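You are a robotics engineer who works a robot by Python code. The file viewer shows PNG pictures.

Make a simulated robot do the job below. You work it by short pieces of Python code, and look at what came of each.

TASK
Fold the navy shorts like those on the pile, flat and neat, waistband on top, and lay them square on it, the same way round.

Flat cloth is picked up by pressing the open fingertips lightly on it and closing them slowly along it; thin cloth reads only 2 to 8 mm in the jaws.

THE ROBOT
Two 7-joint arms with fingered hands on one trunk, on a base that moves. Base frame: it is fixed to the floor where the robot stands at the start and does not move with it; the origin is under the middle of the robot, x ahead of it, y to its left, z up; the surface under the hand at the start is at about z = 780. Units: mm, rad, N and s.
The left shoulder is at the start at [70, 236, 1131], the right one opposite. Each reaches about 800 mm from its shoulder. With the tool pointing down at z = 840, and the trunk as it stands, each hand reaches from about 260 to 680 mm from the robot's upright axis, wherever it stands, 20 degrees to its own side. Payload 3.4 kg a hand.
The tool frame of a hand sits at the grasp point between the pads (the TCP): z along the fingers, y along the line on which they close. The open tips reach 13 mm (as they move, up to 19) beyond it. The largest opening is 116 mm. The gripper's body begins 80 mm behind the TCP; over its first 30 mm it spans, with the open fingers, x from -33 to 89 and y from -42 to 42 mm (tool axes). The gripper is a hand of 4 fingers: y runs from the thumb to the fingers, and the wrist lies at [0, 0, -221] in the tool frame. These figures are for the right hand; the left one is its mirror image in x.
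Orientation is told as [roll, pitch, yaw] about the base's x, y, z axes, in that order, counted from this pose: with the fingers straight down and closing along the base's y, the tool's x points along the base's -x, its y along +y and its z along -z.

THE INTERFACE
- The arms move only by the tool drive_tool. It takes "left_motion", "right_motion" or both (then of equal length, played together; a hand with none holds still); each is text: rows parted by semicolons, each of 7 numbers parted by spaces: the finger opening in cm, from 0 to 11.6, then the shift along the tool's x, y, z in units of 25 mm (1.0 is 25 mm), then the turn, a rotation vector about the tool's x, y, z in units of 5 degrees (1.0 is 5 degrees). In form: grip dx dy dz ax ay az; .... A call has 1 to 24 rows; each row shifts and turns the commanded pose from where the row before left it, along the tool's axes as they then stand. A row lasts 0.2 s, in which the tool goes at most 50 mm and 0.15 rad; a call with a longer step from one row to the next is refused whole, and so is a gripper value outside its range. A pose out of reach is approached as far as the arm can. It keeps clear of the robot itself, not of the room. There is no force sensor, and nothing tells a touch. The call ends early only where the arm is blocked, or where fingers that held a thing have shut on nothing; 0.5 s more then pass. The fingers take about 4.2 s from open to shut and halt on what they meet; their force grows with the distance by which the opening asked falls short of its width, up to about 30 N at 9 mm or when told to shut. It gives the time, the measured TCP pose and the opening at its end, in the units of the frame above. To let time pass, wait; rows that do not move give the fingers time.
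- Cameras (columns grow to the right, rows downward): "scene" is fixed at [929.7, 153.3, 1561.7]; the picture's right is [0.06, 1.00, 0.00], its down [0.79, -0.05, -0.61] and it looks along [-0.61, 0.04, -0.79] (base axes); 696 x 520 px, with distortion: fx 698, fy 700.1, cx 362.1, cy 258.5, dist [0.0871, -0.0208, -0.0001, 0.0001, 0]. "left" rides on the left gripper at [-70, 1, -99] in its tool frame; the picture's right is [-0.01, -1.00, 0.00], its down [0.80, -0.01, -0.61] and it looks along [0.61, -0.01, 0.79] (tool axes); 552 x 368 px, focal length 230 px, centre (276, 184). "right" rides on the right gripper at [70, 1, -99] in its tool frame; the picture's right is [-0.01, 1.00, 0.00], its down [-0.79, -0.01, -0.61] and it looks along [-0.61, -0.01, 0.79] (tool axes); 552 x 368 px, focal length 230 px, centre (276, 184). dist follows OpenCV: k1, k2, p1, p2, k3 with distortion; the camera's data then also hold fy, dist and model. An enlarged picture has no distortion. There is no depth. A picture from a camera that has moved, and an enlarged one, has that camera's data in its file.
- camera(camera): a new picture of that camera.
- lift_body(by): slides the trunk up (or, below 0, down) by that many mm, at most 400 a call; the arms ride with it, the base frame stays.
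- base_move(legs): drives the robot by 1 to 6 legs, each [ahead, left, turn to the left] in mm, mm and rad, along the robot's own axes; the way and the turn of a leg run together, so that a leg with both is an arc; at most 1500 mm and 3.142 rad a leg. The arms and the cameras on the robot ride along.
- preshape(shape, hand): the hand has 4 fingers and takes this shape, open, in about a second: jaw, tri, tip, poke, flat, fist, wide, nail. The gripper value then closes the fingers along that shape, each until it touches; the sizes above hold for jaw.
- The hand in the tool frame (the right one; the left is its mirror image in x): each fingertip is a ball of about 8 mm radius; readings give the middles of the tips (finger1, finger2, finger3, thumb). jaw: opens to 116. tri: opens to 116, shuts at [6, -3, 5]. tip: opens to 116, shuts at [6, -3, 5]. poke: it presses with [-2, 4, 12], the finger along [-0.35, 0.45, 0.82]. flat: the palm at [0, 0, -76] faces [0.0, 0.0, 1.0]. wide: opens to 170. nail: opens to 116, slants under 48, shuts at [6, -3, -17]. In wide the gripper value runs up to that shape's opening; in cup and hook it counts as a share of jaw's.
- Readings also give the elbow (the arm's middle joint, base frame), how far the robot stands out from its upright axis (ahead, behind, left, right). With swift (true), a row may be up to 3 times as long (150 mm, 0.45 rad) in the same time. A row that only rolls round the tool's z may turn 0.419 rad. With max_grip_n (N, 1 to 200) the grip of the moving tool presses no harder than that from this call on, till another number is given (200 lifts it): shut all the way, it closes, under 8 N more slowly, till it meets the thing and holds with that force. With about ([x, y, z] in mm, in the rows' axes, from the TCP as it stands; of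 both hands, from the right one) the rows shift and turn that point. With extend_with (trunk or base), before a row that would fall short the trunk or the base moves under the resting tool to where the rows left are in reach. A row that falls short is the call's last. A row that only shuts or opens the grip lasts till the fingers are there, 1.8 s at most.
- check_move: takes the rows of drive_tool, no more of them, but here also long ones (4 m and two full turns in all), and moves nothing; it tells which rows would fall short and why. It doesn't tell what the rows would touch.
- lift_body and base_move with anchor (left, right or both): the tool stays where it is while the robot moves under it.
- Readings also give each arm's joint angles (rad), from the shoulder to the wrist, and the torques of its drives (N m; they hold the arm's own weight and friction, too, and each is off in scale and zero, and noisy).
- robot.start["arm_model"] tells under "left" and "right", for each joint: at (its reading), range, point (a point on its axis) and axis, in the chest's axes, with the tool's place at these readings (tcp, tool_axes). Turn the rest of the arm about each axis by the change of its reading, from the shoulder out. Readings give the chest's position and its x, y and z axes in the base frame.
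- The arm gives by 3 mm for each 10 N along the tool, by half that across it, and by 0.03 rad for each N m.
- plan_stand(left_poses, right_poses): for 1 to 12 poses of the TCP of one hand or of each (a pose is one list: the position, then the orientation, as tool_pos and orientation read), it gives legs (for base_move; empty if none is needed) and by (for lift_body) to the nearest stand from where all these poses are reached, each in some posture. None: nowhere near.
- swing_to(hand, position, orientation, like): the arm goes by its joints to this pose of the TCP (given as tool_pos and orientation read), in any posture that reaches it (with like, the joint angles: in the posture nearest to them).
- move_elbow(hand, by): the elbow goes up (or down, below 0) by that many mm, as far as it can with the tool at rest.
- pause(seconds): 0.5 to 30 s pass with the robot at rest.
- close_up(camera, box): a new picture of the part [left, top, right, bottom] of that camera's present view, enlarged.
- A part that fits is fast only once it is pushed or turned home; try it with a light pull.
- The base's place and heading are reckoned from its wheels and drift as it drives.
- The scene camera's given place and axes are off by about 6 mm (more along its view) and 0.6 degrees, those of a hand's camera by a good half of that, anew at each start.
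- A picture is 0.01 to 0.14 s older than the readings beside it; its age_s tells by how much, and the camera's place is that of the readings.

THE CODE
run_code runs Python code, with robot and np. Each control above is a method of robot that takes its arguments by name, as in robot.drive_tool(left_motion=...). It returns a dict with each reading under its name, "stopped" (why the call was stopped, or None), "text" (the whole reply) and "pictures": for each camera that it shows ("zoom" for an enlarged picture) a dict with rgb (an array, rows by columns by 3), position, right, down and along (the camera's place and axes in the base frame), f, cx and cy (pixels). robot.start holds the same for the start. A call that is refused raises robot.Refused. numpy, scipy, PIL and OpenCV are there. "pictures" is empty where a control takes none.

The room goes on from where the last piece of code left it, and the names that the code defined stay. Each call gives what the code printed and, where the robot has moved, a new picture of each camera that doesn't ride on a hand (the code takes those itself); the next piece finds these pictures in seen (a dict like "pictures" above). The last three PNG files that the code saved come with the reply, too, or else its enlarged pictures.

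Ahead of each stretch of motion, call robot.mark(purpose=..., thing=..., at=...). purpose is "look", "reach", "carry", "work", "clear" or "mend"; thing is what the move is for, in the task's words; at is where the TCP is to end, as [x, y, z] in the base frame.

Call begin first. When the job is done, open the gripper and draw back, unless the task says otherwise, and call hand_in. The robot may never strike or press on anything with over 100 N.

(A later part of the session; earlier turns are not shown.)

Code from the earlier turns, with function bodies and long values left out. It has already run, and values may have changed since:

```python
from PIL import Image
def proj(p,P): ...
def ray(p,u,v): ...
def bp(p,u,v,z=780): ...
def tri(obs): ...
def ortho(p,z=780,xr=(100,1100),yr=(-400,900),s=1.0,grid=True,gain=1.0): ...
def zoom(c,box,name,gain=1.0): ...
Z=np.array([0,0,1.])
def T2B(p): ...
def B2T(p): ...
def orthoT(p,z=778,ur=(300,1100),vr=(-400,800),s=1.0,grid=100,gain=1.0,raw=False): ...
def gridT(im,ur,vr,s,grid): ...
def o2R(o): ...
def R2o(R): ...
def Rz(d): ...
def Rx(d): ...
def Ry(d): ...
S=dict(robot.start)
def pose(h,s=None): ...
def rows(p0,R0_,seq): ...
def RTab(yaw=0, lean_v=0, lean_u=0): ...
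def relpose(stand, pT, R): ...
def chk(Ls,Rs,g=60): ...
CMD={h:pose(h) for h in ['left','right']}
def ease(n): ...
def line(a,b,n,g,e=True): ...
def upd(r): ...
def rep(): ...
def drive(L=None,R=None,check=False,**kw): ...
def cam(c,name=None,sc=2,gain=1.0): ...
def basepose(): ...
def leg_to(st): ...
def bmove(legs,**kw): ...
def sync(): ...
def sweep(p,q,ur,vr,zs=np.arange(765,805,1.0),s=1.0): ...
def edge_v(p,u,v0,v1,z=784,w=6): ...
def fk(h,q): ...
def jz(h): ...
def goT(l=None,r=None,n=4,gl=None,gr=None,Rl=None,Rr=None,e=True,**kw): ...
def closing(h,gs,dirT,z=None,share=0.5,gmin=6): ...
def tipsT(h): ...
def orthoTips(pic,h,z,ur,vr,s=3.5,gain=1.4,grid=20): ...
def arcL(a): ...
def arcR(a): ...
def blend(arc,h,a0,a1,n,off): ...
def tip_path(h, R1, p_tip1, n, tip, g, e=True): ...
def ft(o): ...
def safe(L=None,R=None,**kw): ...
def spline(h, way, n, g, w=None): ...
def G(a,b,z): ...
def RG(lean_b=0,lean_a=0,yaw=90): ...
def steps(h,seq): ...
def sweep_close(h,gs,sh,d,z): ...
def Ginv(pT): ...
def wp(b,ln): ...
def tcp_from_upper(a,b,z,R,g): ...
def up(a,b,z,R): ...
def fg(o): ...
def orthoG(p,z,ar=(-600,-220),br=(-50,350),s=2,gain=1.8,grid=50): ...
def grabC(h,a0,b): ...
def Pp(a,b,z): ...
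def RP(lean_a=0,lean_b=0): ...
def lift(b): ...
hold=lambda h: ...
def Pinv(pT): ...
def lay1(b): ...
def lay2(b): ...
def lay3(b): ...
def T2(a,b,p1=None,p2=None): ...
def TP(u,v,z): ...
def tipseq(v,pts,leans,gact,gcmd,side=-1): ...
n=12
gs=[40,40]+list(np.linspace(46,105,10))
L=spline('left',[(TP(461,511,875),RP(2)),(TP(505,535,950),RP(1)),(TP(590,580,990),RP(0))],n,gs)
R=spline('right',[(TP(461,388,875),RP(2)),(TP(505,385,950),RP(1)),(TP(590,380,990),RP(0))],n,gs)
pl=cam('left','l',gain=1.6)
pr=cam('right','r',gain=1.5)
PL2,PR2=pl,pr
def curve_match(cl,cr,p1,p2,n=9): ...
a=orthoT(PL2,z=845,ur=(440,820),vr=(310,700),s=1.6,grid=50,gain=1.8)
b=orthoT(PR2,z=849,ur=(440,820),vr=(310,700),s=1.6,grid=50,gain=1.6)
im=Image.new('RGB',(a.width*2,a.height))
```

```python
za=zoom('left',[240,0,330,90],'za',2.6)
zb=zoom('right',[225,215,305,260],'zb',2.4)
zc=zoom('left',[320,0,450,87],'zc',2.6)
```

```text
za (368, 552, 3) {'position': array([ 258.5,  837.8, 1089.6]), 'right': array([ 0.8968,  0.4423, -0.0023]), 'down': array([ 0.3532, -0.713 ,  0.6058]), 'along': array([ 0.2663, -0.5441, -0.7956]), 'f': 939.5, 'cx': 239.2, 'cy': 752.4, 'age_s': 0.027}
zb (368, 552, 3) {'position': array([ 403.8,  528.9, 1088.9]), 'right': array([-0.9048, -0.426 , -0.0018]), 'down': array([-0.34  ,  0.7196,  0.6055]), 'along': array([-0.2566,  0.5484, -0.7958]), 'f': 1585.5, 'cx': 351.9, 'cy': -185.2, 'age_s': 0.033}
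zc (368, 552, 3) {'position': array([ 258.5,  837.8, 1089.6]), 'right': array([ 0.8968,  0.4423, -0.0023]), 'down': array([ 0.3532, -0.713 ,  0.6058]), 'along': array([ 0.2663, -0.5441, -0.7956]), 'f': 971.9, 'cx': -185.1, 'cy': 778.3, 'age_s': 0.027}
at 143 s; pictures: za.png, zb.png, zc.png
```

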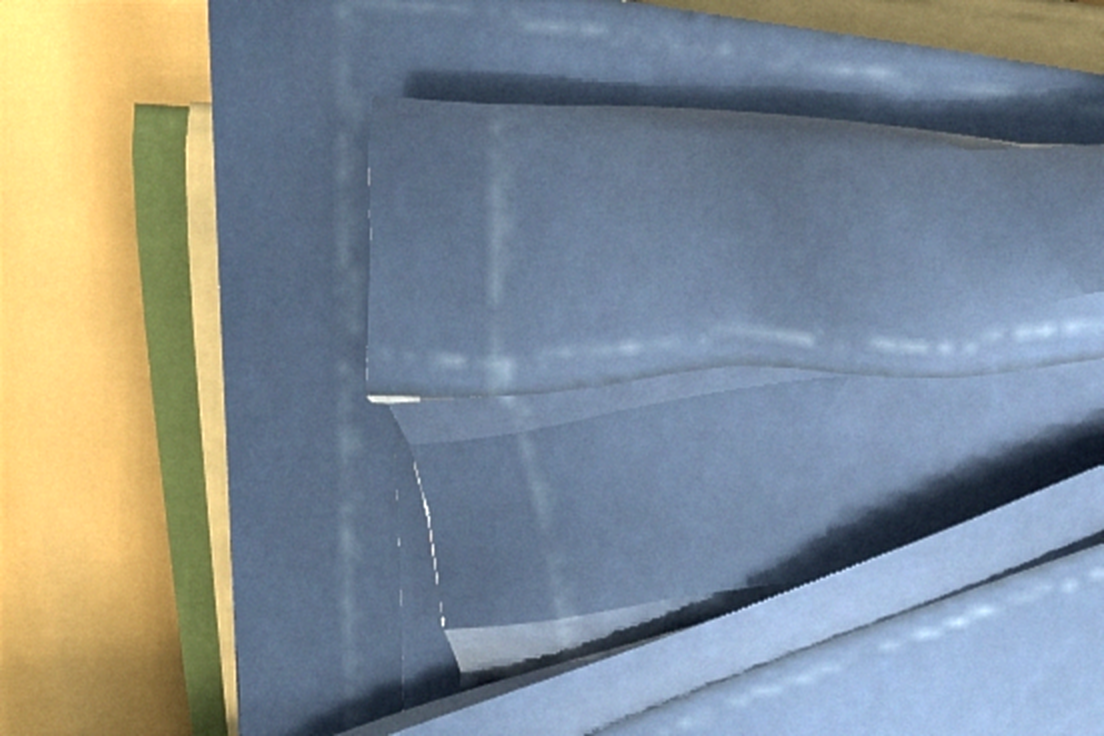

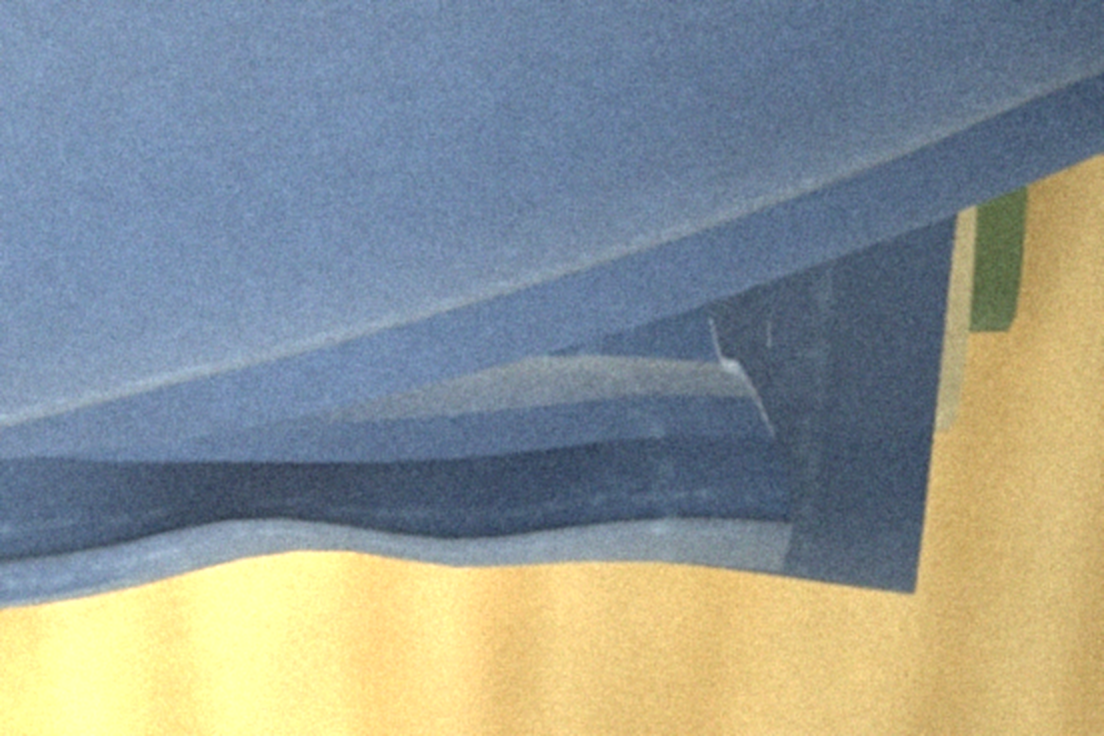

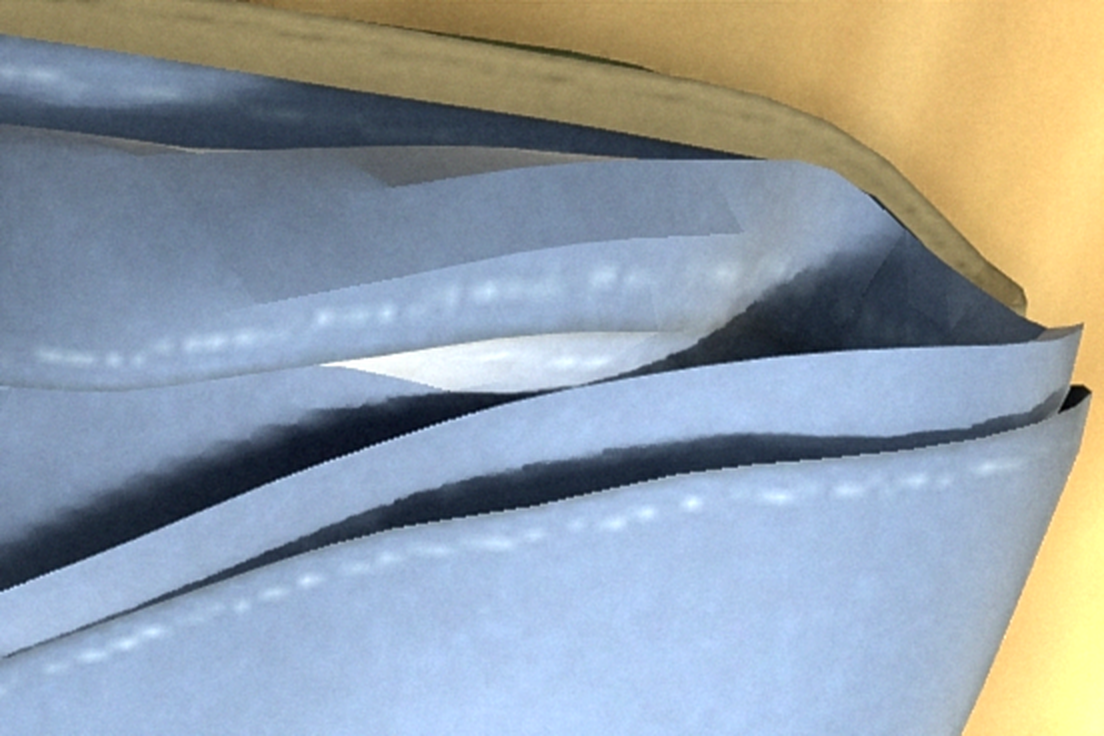

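```python
print('seam corner',T2((368,398),(790,521),za,zb))
print('outer fold hem end',T2((373,98),(786,568),za,zb))
print('bump crest',T2((443,628),(748,394),za,zb))
print('bump foot',T2((462,673),(724,360),za,zb))
print('green corner',T2((134,104),(1010,330),za,zb))
print('tan corner',T2((190,102),(955,428),za,zb))
print('seam line')
curve_match([(368,398),(500,398),(740,366),(920,376),(1100,358)],[(790,521),(650,519),(450,537),(270,519),(130,543),(0,560)],za,zb,6)
for z in (826,835,845):
    print(z,[B2T(bp(za,x/2,y/2,z)).round(0)[:2].tolist() for x,y in [(373,98),(740,110),(1100,145),(368,398),(740,366),(1100,358),(443,628),(700,600),(1100,465),(340,735)]])
    print('   ',[B2T(bp(zc,x/2,y/2,z)).round(0)[:2].tolist() for x,y in [(450,148),(800,160),(330,365),(700,330),(540,395),(1080,325)]], 'lower hem corner',B2T(bp(zb,915/2,593/2,z)).round(0))
```

```text
seam corner (array([577.4, 621.6, 852.8]), [array([4.9, 0. ]), array([4.5, 0.3])])
outer fold hem end (array([577.4, 647.8, 840.3]), [array([ 3.8, -0. ]), array([3.1, 0.2])])
bump crest (array([584.3, 598.4, 852.7]), [array([-2.2, -0.1]), array([-2.2,  0.1])])
bump foot (array([586.8, 593.4, 852. ]), [array([-1.1, -0.1]), array([-1.2,  0.1])])
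green corner (array([546.3, 646.2, 802.8]), [array([ 2.9, -0. ]), array([2.6, 0.4])])
tan corner (array([555. , 646.8, 818.9]), [array([ 2.2, -0.1]), array([1.9, 0.3])])
seam line
[577. 622. 853.] 9.7
[592. 622. 852.] 0.2
[608. 624. 852.] 0.4
[624. 625. 852.] 0.5
[641. 625. 850.] 0.3
[656. 627. 852.] 0.9
826 [[576.0, 648.0], [617.0, 647.0], [658.0, 645.0], [575.0, 618.0], [620.0, 623.0], [663.0, 625.0], [584.0, 593.0], [617.0, 597.0], [666.0, 613.0], [571.0, 579.0]]
    [[678.0, 646.0], [717.0, 646.0], [670.0, 625.0], [711.0, 630.0], [695.0, 623.0], [755.0, 631.0]] lower hem corner [560. 673. 826.]
835 [[576.0, 648.0], [616.0, 648.0], [656.0, 645.0], [575.0, 619.0], [619.0, 624.0], [661.0, 625.0], [585.0, 595.0], [617.0, 599.0], [663.0, 614.0], [571.0, 581.0]]
    [[675.0, 646.0], [712.0, 646.0], [667.0, 626.0], [707.0, 630.0], [691.0, 624.0], [749.0, 632.0]] lower hem corner [561. 660. 835.]
845 [[577.0, 648.0], [615.0, 648.0], [653.0, 646.0], [576.0, 621.0], [618.0, 625.0], [658.0, 626.0], [585.0, 597.0], [615.0, 601.0], [660.0, 616.0], [572.0, 584.0]]
    [[671.0, 646.0], [707.0, 646.0], [664.0, 627.0], [702.0, 631.0], [687.0, 625.0], [743.0, 632.0]] lower hem corner [562. 646. 845.]
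at 143 s; pictures: none, as the robot has not moved
```

```python
print([l for l in S['text'].split('\n') if 'allow' in l])
for yl in (0,180):
    L=spline('left',[(TP(614,652,900),RTab(yl)),(TP(614,652,848),RTab(yl)),(TP(614,700,848),RTab(yl)),(TP(680,620,900),RTab(yl,0,4)),(TP(723,568,851),RTab(yl,0,8))],24,66,w=[4,1,1,1,1])
    print(yl,steps('left',L),drive(L,None,check=True))
for yr in (0,180):
    R=spline('right',[(TP(723,416,900),RTab(yr,0,8)),(TP(723,416,851),RTab(yr,0,8))],24,60,w=[4,1])
    print(yr,steps('right',R),drive(None,R,check=True))
```

```text
["left joints allow a turn about the tool's z of: [4.189, -2.094]", "right joints allow a turn about the tool's z of: [5.236, -1.222]"]
0 (np.float64(60.1), 0.198) every row is in reach
180 (np.float64(60.1), 0.194) every row is in reach
0 (np.float64(13.9), 0.124) every row is in reach
180 (np.float64(13.9), 0.122) right hand would fall short: row 12, 13, 14, 15, 16, 17, 18, 21 (row 12: joint 7 at its end (1 is at the shoulder); short by 10.0 mm and 0.087 rad; another posture of the arm reaches the last pose; with extend_with the robot looks for a place from which the rows are in reach)
at 143 s; pictures: scene
```

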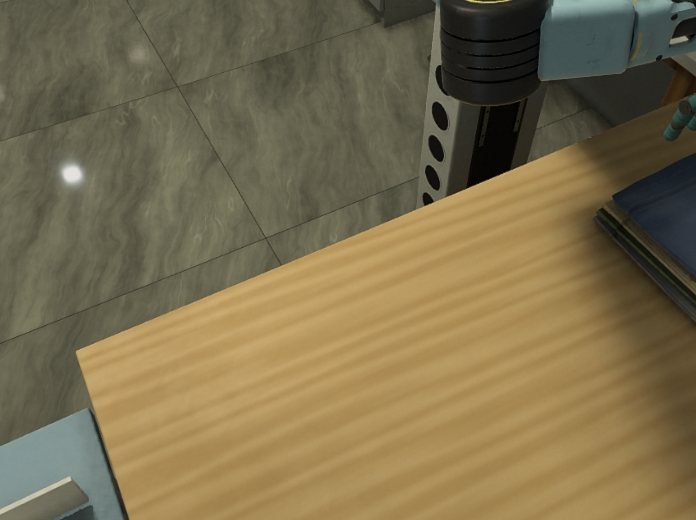

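```python
robot.mark(purpose='reach',thing='fold and rolled leg seam of the navy shorts',at=[float(x) for x in T2B(TP(614,652,878))])
n=18
L=spline('left',[(TP(606,635,940),RTab(155)),(TP(614,652,878),RTab(180))],n,list(np.linspace(100,66,12))+[66]*6)
R=spline('right',[(TP(690,400,945),RTab(25,0,6)),(TP(723,416,882),RTab(0,0,8))],n,list(np.linspace(100,60,12))+[60]*6)
print(steps('left',L),steps('right',R))
r=safe(L,R)
pl=cam('left','l',gain=1.9); pr=cam('right','r',gain=1.6)
zl=zoom('left',[190,20,370,170],'zl',2.2)
print(tipsT('left').round(1)); print(tipsT('right').round(1))
```

```text
(np.float64(11.0), 0.172) (np.float64(14.6), 0.158)
Traceback (most recent call last):
  File "code88", line 6, in <module>
    r=safe(L,R)
  File "code35", line 6, in safe
    return drive(L,R,**kw)
  File "code8", line 25, in drive
    r=robot.drive_tool(**kw); upd(r)
Refused: row 7 steps farther than a row can; nothing moved
at 143 s; pictures: scene
```

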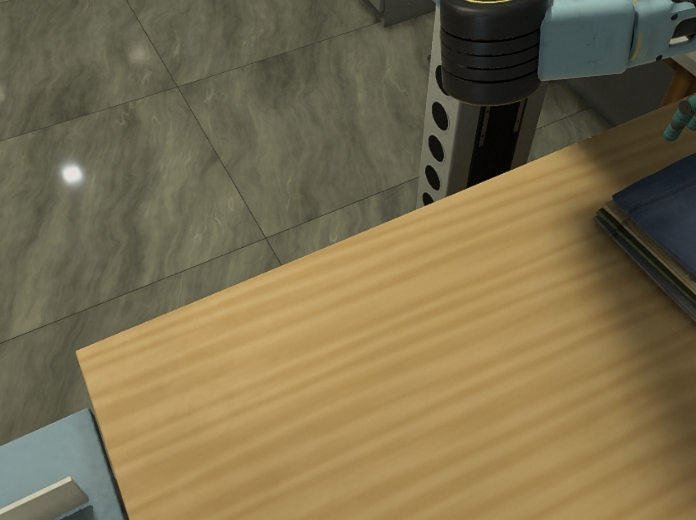

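```python
n=18
L=spline('left',[(TP(606,635,940),RTab(139)),(TP(614,652,878),RTab(180))],n,list(np.linspace(100,66,12))+[66]*6)
R=spline('right',[(TP(690,400,945),RTab(35,0,5)),(TP(723,416,882),RTab(0,0,8))],n,list(np.linspace(100,60,12))+[60]*6)
print(steps('left',L),steps('right',R))
assert steps('left',L)[1]<0.149 and steps('right',R)[1]<0.149
r=safe(L,R)
pl=cam('left','l',gain=1.9); pr=cam('right','r',gain=1.6)
zl=zoom('left',[190,20,370,170],'zl',2.2)
print(tipsT('left').round(1)); print(tipsT('right').round(1))
```

```text
(np.float64(11.0), 0.129) (np.float64(14.6), 0.134)
t 147.2 stopped None base [185.7 460.3] 1.2 chest z 1132.7
left T [614.7 651.4 878.4] err [ 0.7 -0.6  0.4] [ 0.17  0.23 -0.21] grip 66.2 tips [[-18.8, 41.5, 4.8], [19.6, 41.2, 6.0], [19.5, -40.7, 4.8], [-18.3, -41.5, 5.2]]
   q [2.058, 0.771, -2.234, 1.979, -1.361, 1.168, 2.599] tau [9.02, -2.12, 6.15, -1.62, 0.07, -0.01, 0.07] elb [ 443.  876. 1216.]
right T [722.6 414.6 881.9] err [-0.4 -1.4 -0.1] [0.11 0.08 0.08] grip 59.9 tips [[19.1, 37.5, 4.6], [-19.4, 38.3, 5.3], [-18.8, -38.0, 4.6], [19.2, -37.8, 4.1]]
   q [1.632, 0.202, -1.785, 1.065, 1.829, -1.513, -0.723] tau [14.67, 0.3, 5.32, -1.95, -0.08, -0.08, 0.03] elb [ 533.  204. 1143.]
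zl (368, 552, 3) {'position': array([218.1, 820.6, 978.1]), 'right': array([-0.4271,  0.9042,  0.0052]), 'down': array([0.7212, 0.3371, 0.6051]), 'along': array([ 0.5455,  0.2622, -0.7961]), 'f': 563.7, 'cx': 266.2, 'cy': 402.3, 'age_s': 0.049}
[[595.7 610.  873.6]
 [634.1 610.2 872.2]
 [634.3 692.1 873.6]
 [596.5 693.  873.4]]
[[703.  452.1 880.1]
 [741.1 453.  874. ]
 [740.7 376.7 874.6]
 [703.1 376.8 880.5]]
at 147 s; pictures: scene, l.png, r.png, zl.png
```

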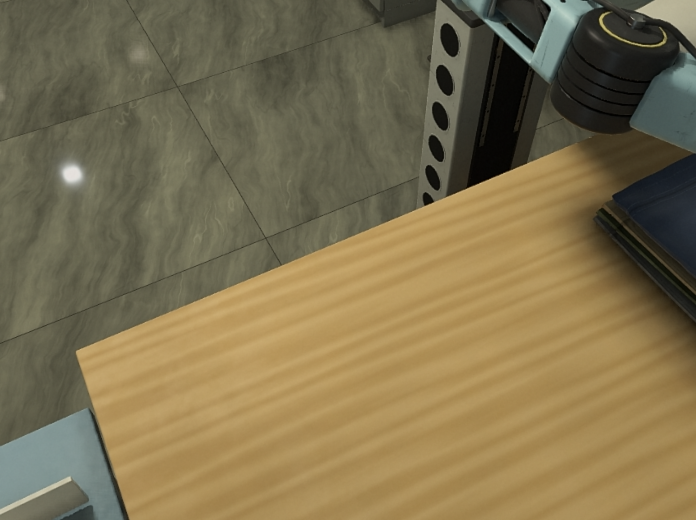

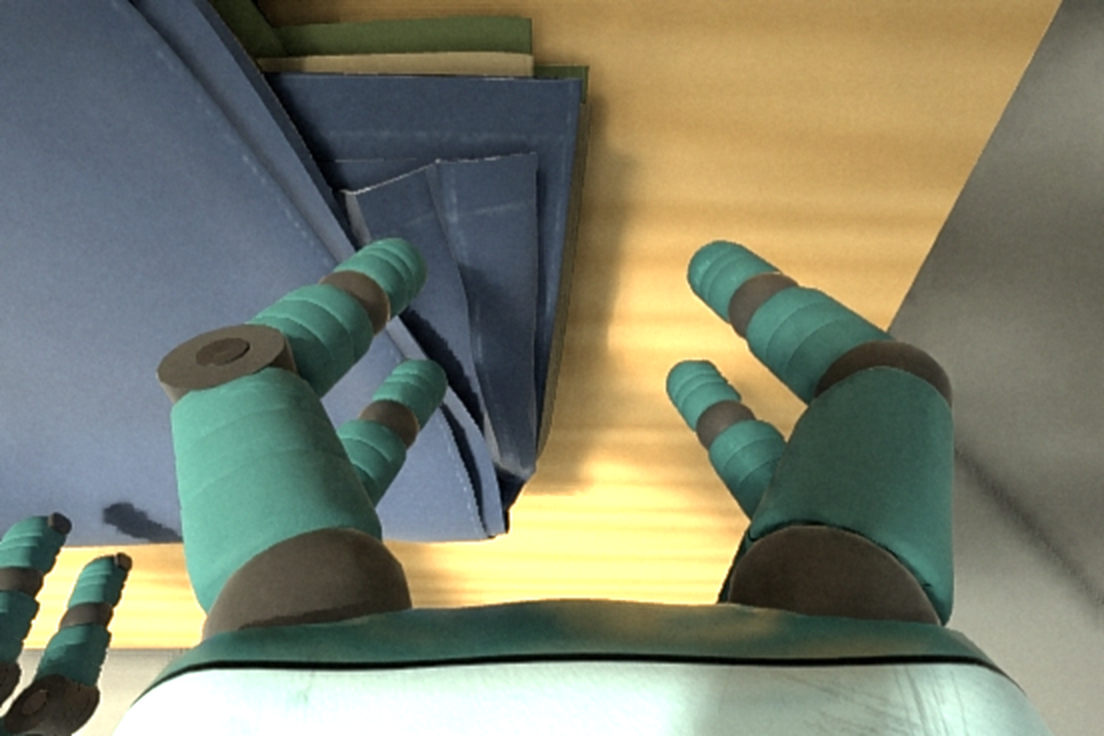

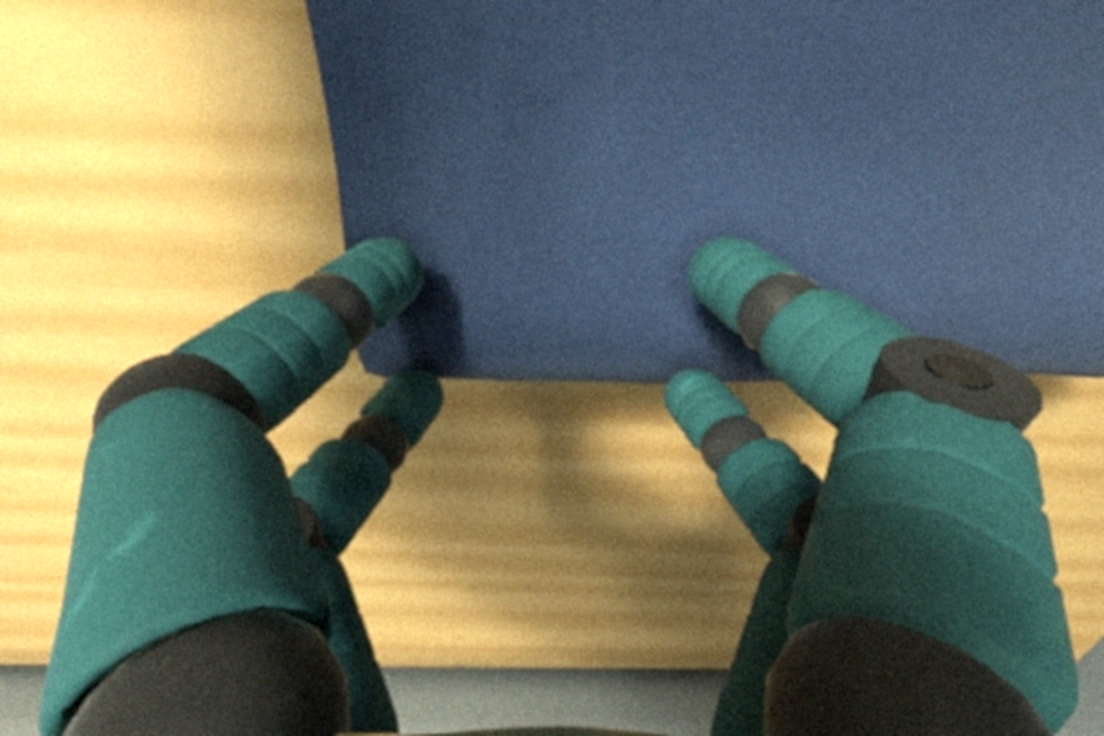

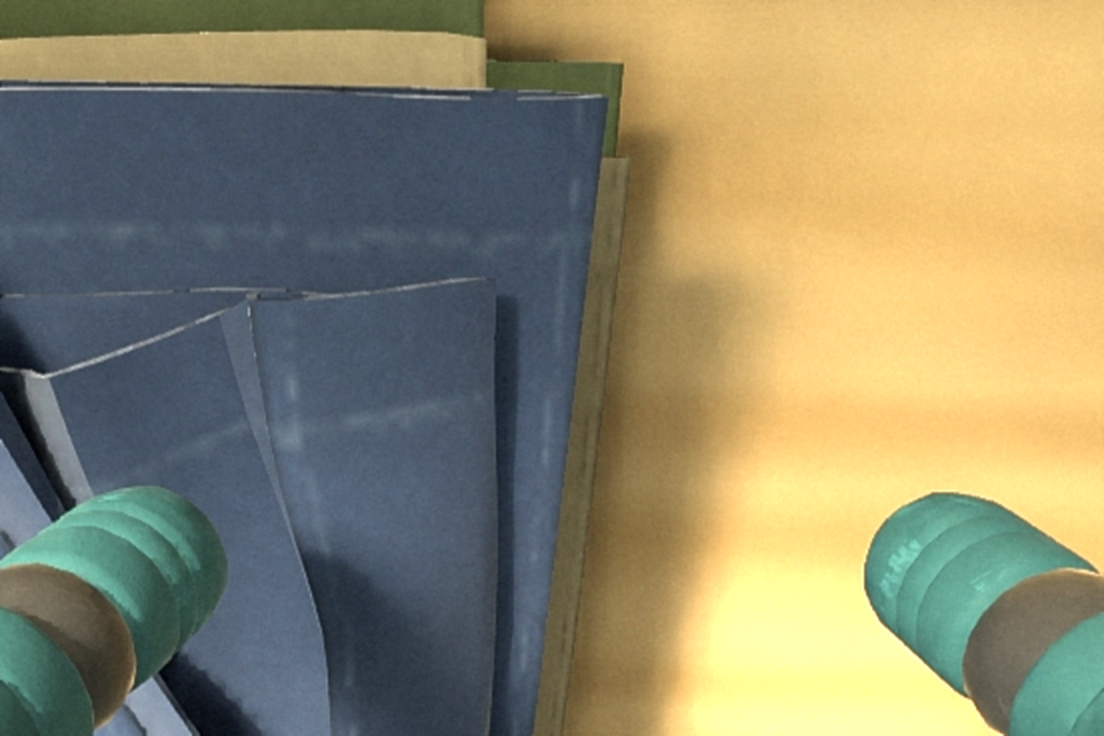

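```python
print('seam corner',T2((368,398),(250,297),za,zl))
print('outer fold',T2((373,98),(493,279),za,zl))
print('bump crest',T2((443,628),(47,378),za,zl))
print('hem stitch at seam',T2((498,368),(290,440),za,zl))
print('tan corner',T2((190,102),(485,38),za,zl))
print('lower corner',[B2T(bp(zl,607/2,97/2,z)).round(0) for z in (824,830)])
print('seam line'); curve_match([(250,297),(262,420),(300,560),(325,640),(330,735)],[(368,398),(500,398),(740,366),(920,376),(1100,358)],zl,za,5)
for z in (845,855,865): print(z,'fold',[B2T(bp(pr,x/2,y/2,z)).round(0)[:2].tolist() for x,y in [(368,372),(550,379),(800,381),(1100,377)]], [B2T(bp(pl,x/2,y/2,z)).round(0)[:2].tolist() for x,y in [(490,539),(400,541),(150,544)]])
im=orthoT(pl,z=846,ur=(540,770),vr=(540,720),s=4,grid=20,gain=2.2); im.save('o.png')
```

```text
seam corner (array([575.9, 620.5, 842.4]), [array([ 0.2, -0.7]), array([-0.6, -0.1])])
outer fold (array([576.2, 647.7, 831.9]), [array([-0. , -0.1]), array([-0. ,  0.1])])
bump crest (array([584.6, 596.4, 843.9]), [array([-0.4,  0.7]), array([0.9, 0.5])])
hem stitch at seam (array([590.5, 624.1, 847. ]), [array([-0.1,  0.1]), array([0.2, 0.1])])
tan corner (array([553.4, 646.6, 810.1]), [array([-0.,  0.]), array([0.1, 0.1])])
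lower corner [array([558., 661., 824.]), array([558., 661., 830.])]
seam line
[577. 620. 840.] 0.2
[587. 621. 847.] 0.3
[600. 622. 846.] 0.2
[616. 624. 844.] 0.2
[631. 625. 848.] 0.2
845 fold [[750.0, 348.0], [753.0, 414.0], [755.0, 505.0], [754.0, 615.0]] [[754.0, 622.0], [756.0, 576.0], [758.0, 449.0]]
855 fold [[744.0, 353.0], [747.0, 414.0], [749.0, 499.0], [748.0, 601.0]] [[739.0, 624.0], [740.0, 582.0], [742.0, 464.0]]
865 fold [[738.0, 358.0], [741.0, 414.0], [743.0, 493.0], [742.0, 587.0]] [[723.0, 626.0], [724.0, 587.0], [726.0, 479.0]]
at 147 s; pictures: o.png
```

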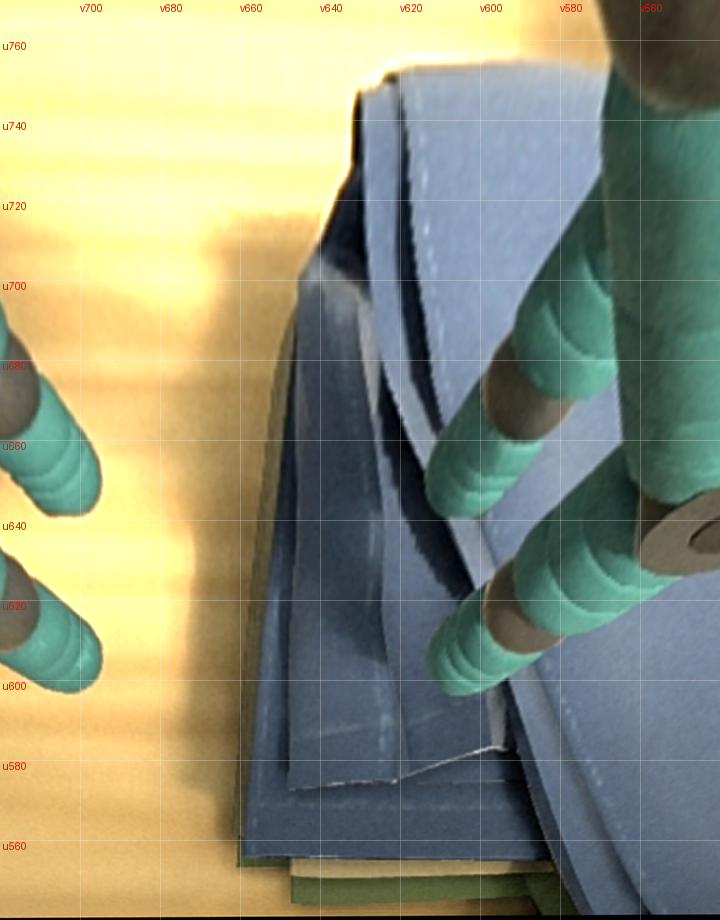

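```python
robot.mark(purpose='work',thing='fold of the navy shorts',at=[float(x) for x in T2B(TP(722,416,853))])
n=7
L=spline('left',[(TP(611,653,847.5),RTab(180))],n,66)
R=spline('right',[(TP(722,417,853),RTab(0,0,8))],n,60)
r=safe(L,R)
pl=cam('left','l',gain=1.9); pr=cam('right','r',gain=1.6)
print(tipsT('left').round(1)); print(tipsT('right').round(1))
```

```text
t 149.2 stopped None base [185.7 460.3] 1.2 chest z 1131.4
left T [611.1 651.8 848.1] err [ 0.1 -1.2  0.6] [ 0.17  0.11 -0.21] grip 66.2 tips [[-18.8, 41.5, 4.8], [19.6, 41.2, 6.0], [19.5, -40.7, 4.8], [-18.3, -41.5, 5.2]]
   q [1.96, 0.778, -2.217, 1.974, -1.447, 1.138, 2.627] tau [9.3, -1.82, 5.95, -1.35, 0.0, -0.09, 0.07] elb [ 449.  877. 1195.]
right T [722.4 415.6 857.8] err [ 0.4 -1.4  4.8] [ 0.51 -0.49 -0.2 ] grip 59.6 tips [[19.1, 37.5, 4.6], [-19.4, 37.9, 3.9], [-18.8, -38.0, 4.6], [19.2, -37.8, 4.1]]
   q [1.59, 0.202, -1.794, 1.063, 1.799, -1.466, -0.719] tau [9.19, -0.67, 2.67, -0.25, 0.17, -0.36, 0.07] elb [ 533.  204. 1130.]
[[592.2 610.4 843.2]
 [630.6 610.5 841.9]
 [630.8 692.4 843.4]
 [593.  693.4 843.1]]
[[703.  453.2 856.1]
 [741.3 453.5 851.7]
 [740.3 377.6 850.4]
 [702.7 377.9 855.9]]
at 149 s; pictures: scene, l.png, r.png
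```

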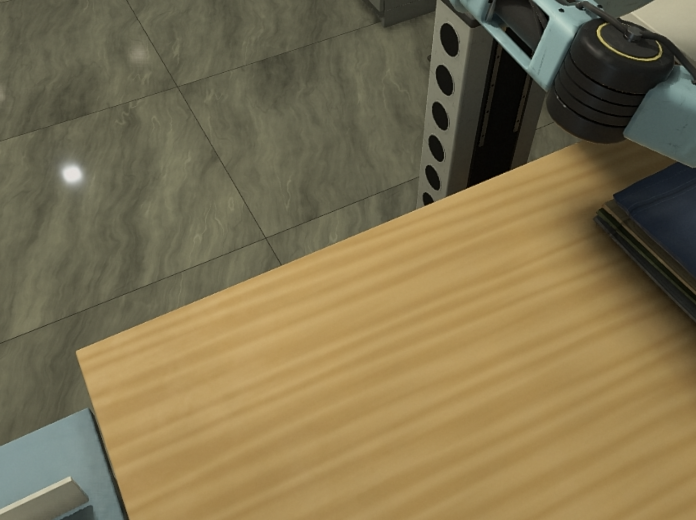

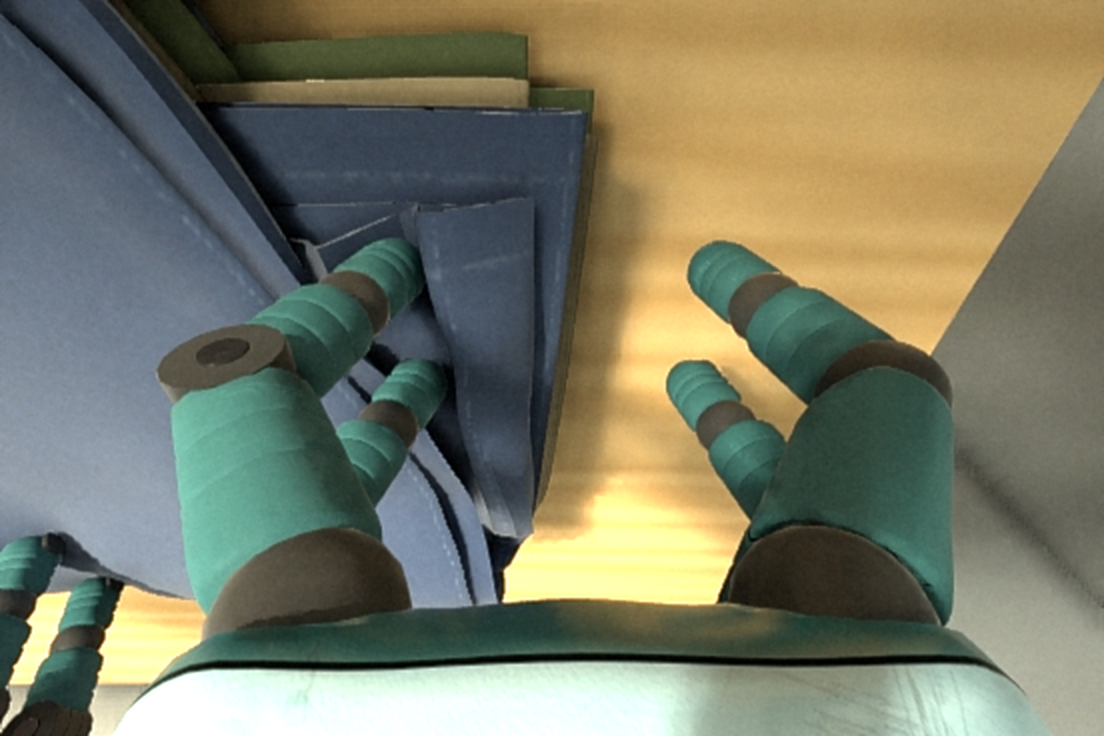

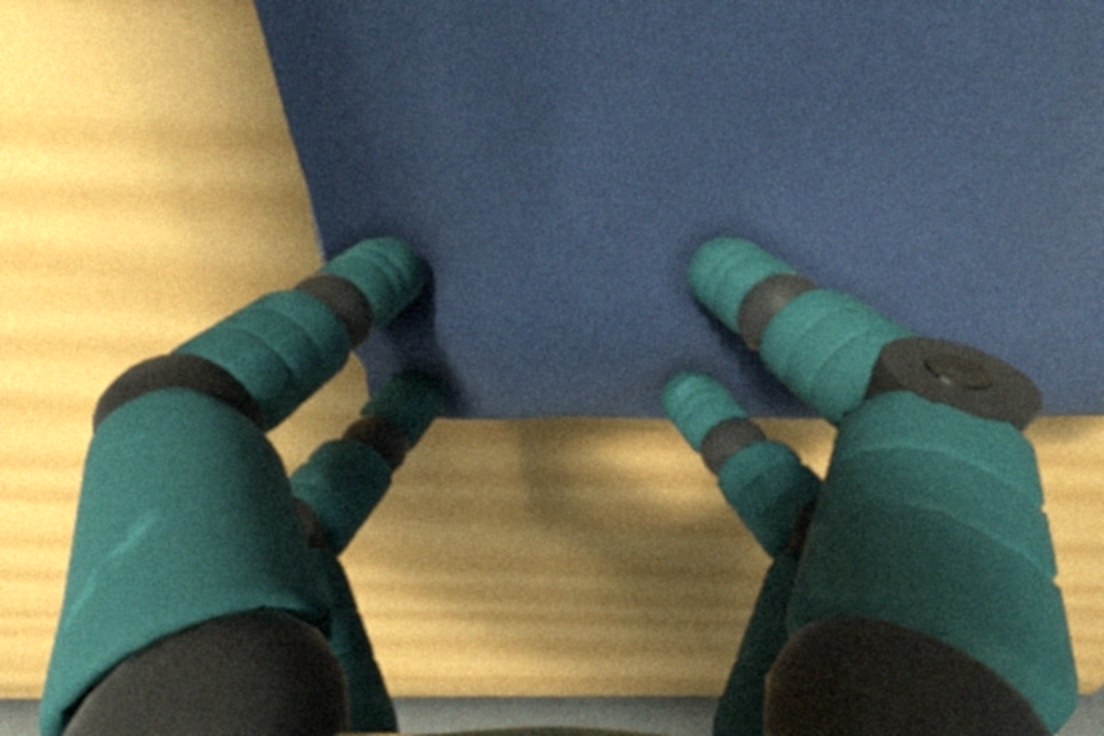

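```python
robot.mark(purpose='work',thing='rolled leg seam of the navy shorts',at=[float(x) for x in T2B(TP(610,692,848))])
n=9
L=spline('left',[(TP(610,692,848.3),RTab(180))],n,66)
r=safe(L,None)
pl=cam('left','l',gain=1.9); pr=cam('right','r',gain=1.6)
zl=zoom('left',[110,50,320,270],'zl',2.2)
print(tipsT('left').round(1))
```

```text
t 151.3 stopped None base [185.7 460.3] 1.2 chest z 1132.3
left T [610.1 691.  848.7] err [ 0.1 -1.   0.4] [ 0.12  0.23 -0.21] grip 66.2 tips [[-18.8, 41.5, 4.8], [19.6, 41.2, 6.0], [19.5, -40.7, 4.8], [-18.3, -41.5, 5.2]]
   q [1.93, 0.925, -2.185, 1.991, -1.501, 1.197, 2.536] tau [9.31, -1.45, 6.15, -0.91, -0.04, 0.05, -0.01] elb [ 424.  906. 1181.]
right T [722.1 416.3 856.5] err [ 0.1 -0.7  3.5] [ 0.17 -0.38 -0.04] grip 59.9 tips [[19.1, 37.5, 4.6], [-19.3, 39.1, 4.0], [-18.8, -38.0, 4.6], [19.2, -37.8, 4.1]]
   q [1.587, 0.197, -1.798, 1.058, 1.798, -1.466, -0.719] tau [11.18, -0.53, 2.82, -0.74, 0.05, -0.53, 0.08] elb [ 534.  206. 1130.]
zl (368, 552, 3) {'position': array([197.3, 854.6, 948.3]), 'right': array([-0.4266,  0.9045,  0.0042]), 'down': array([0.7212, 0.3374, 0.6051]), 'along': array([ 0.5459,  0.2611, -0.7962]), 'f': 384.4, 'cx': 378.0, 'cy': 224.1, 'age_s': 0.048}
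[[591.1 649.6 843.9]
 [629.5 649.7 842.5]
 [629.7 731.6 843.9]
 [591.9 732.6 843.7]]
at 151 s; pictures: scene, l.png, r.png, zl.png
```

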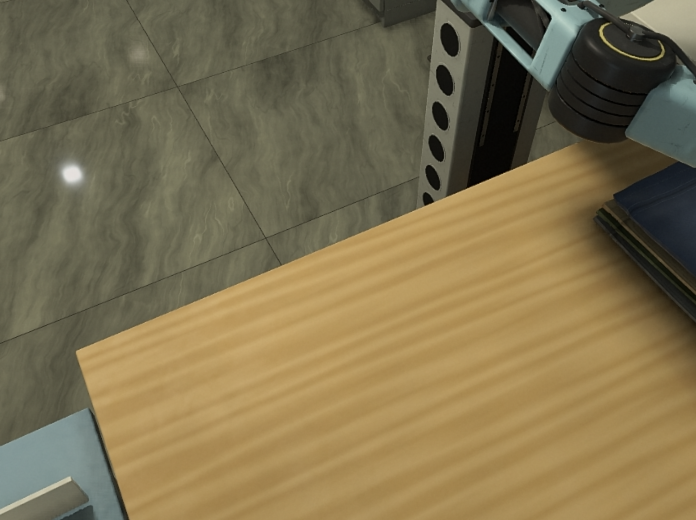

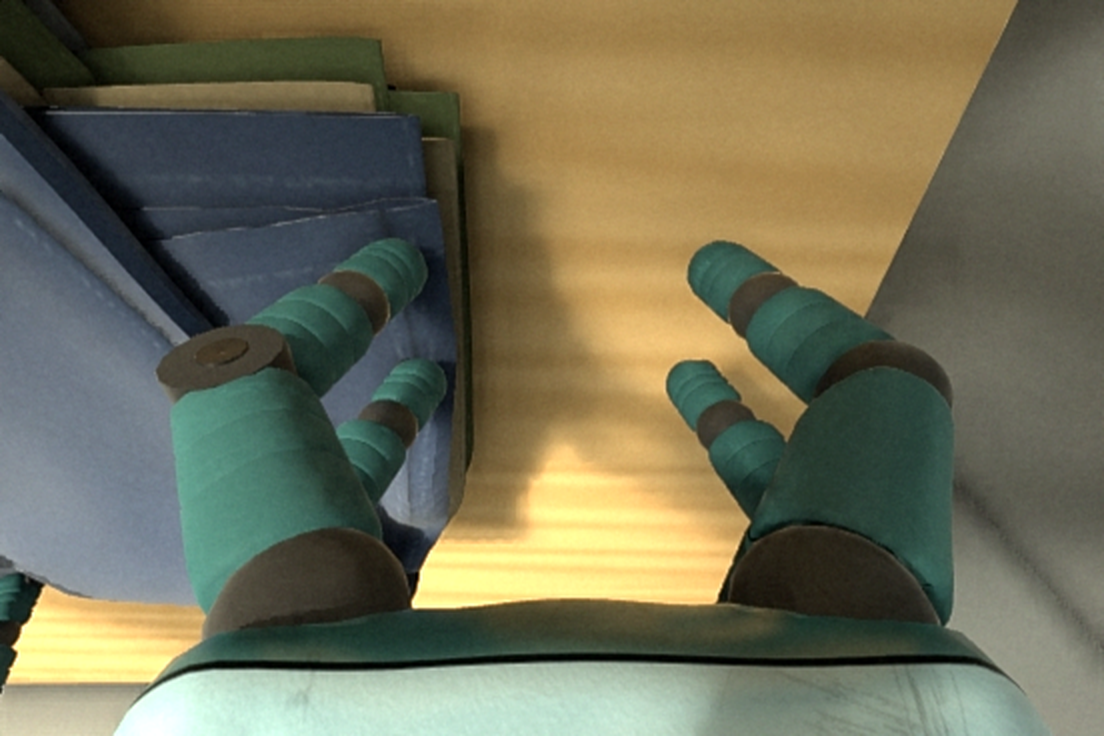

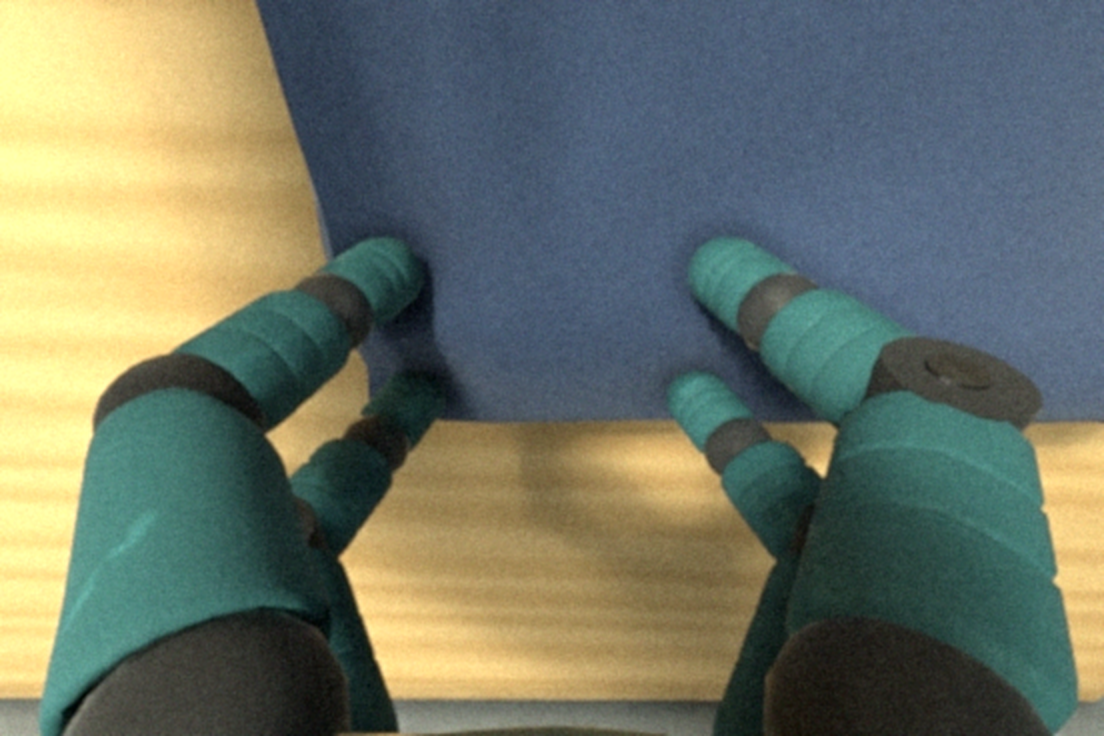

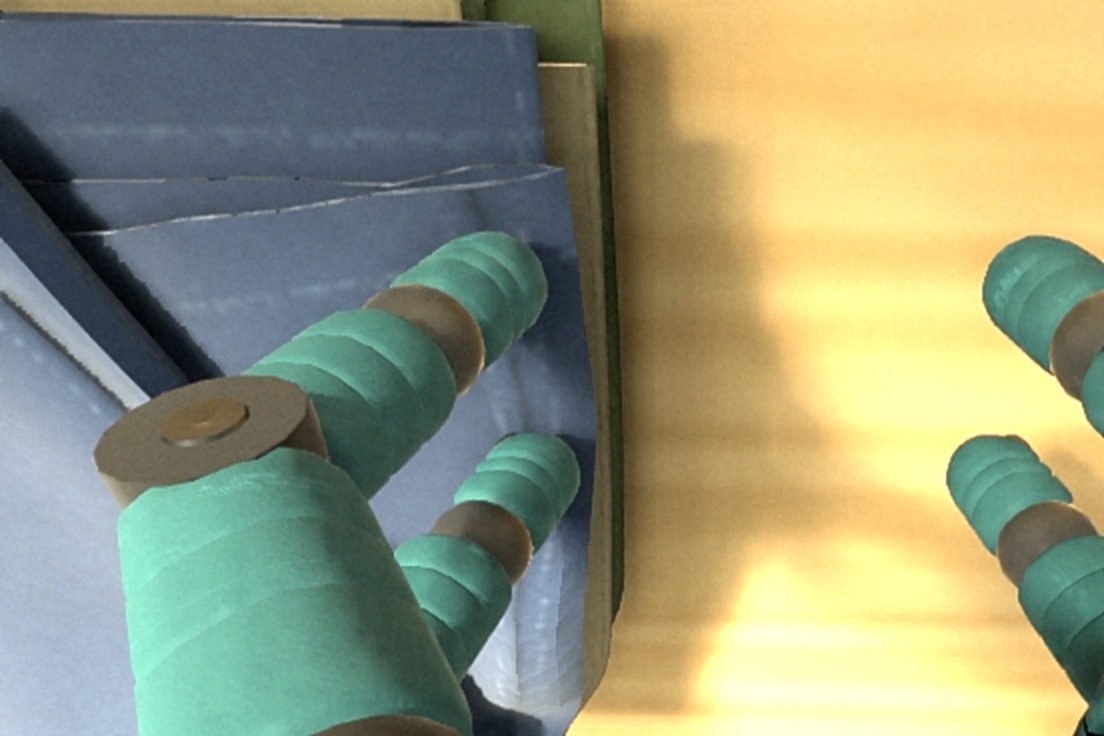

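```python
L=[(T2B(TP(610,692,z)),RTab(180),66) for z in (846,843.5,843,843)]
r=safe(L,None)
robot.mark(purpose='work',thing='fold of the navy shorts',at=[float(x) for x in T2B(TP(722,572,854))])
n=14
L=spline('left',[(TP(611,692,875),RTab(180)),(TP(665,632,900),RTab(180,0,4)),(TP(720,573,882),RTab(180,0,8)),(TP(722,572,855),RTab(180,0,8))],n,[66,66,66]+[60]*11,w=[1.3,1.6,1.6,1.5])
print(steps('left',L))
r=safe(L,None)
pl=cam('left','l',gain=1.9); pr=cam('right','r',gain=1.6)
print(tipsT('left').round(1))
```

```text
t 152.6 stopped None base [185.7 460.3] 1.2 chest z 1132.3
left T [610.1 691.2 844.1] err [ 0.1 -0.8  1.1] [ 0.    0.17 -0.21] grip 66.2 tips [[-18.8, 41.5, 4.8], [19.6, 41.2, 6.0], [19.5, -40.7, 4.8], [-18.3, -41.5, 5.2]]
   q [1.92, 0.925, -2.187, 1.988, -1.508, 1.185, 2.534] tau [8.0, -1.6, 5.3, -0.72, -0.06, 0.07, 0.07] elb [ 425.  906. 1179.]
right T [722.  416.4 856.7] err [ 0.  -0.6  3.7] [ 0.17 -0.38 -0.04] grip 59.9 tips [[19.1, 37.5, 4.6], [-18.8, 38.1, 4.9], [-18.8, -38.0, 4.6], [19.2, -37.8, 4.1]]
   q [1.587, 0.197, -1.796, 1.058, 1.798, -1.466, -0.721] tau [10.21, -0.64, 2.58, -1.46, -0.03, -0.57, -0.02] elb [ 534.  205. 1130.]
(np.float64(41.0), 0.028)
t 156.0 stopped None base [185.7 460.3] 1.2 chest z 1132.4
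left T [722.9 570.6 857.4] err [ 0.9 -1.4  2.4] [-0.28 -0.09 -0.17] grip 59.2 tips [[-18.5, 38.8, 3.7], [19.1, 37.0, 3.8], [18.8, -38.0, 3.9], [-17.7, -37.9, 4.1]]
   q [1.696, 0.281, -1.984, 1.126, -1.192, 1.384, 2.306] tau [10.48, -0.65, 3.8, -0.85, -0.01, -0.05, 0.1] elb [ 519.  754. 1155.]
right T [722.  415.8 856.5] err [-0.  -1.2  3.5] [ 0.17 -0.38 -0.04] grip 59.9 tips [[19.1, 37.5, 4.6], [-18.8, 38.1, 4.9], [-18.8, -38.0, 4.6], [19.2, -37.8, 4.1]]
   q [1.587, 0.197, -1.798, 1.058, 1.798, -1.466, -0.719] tau [11.18, -0.89, 2.95, -1.64, 0.05, -0.66, 0.07] elb [ 534.  205. 1130.]
[[703.9 531.8 856.5]
 [741.1 533.5 851.2]
 [741.1 608.5 850.8]
 [704.9 608.5 855.6]]
at 156 s; pictures: scene, l.png, r.png
```

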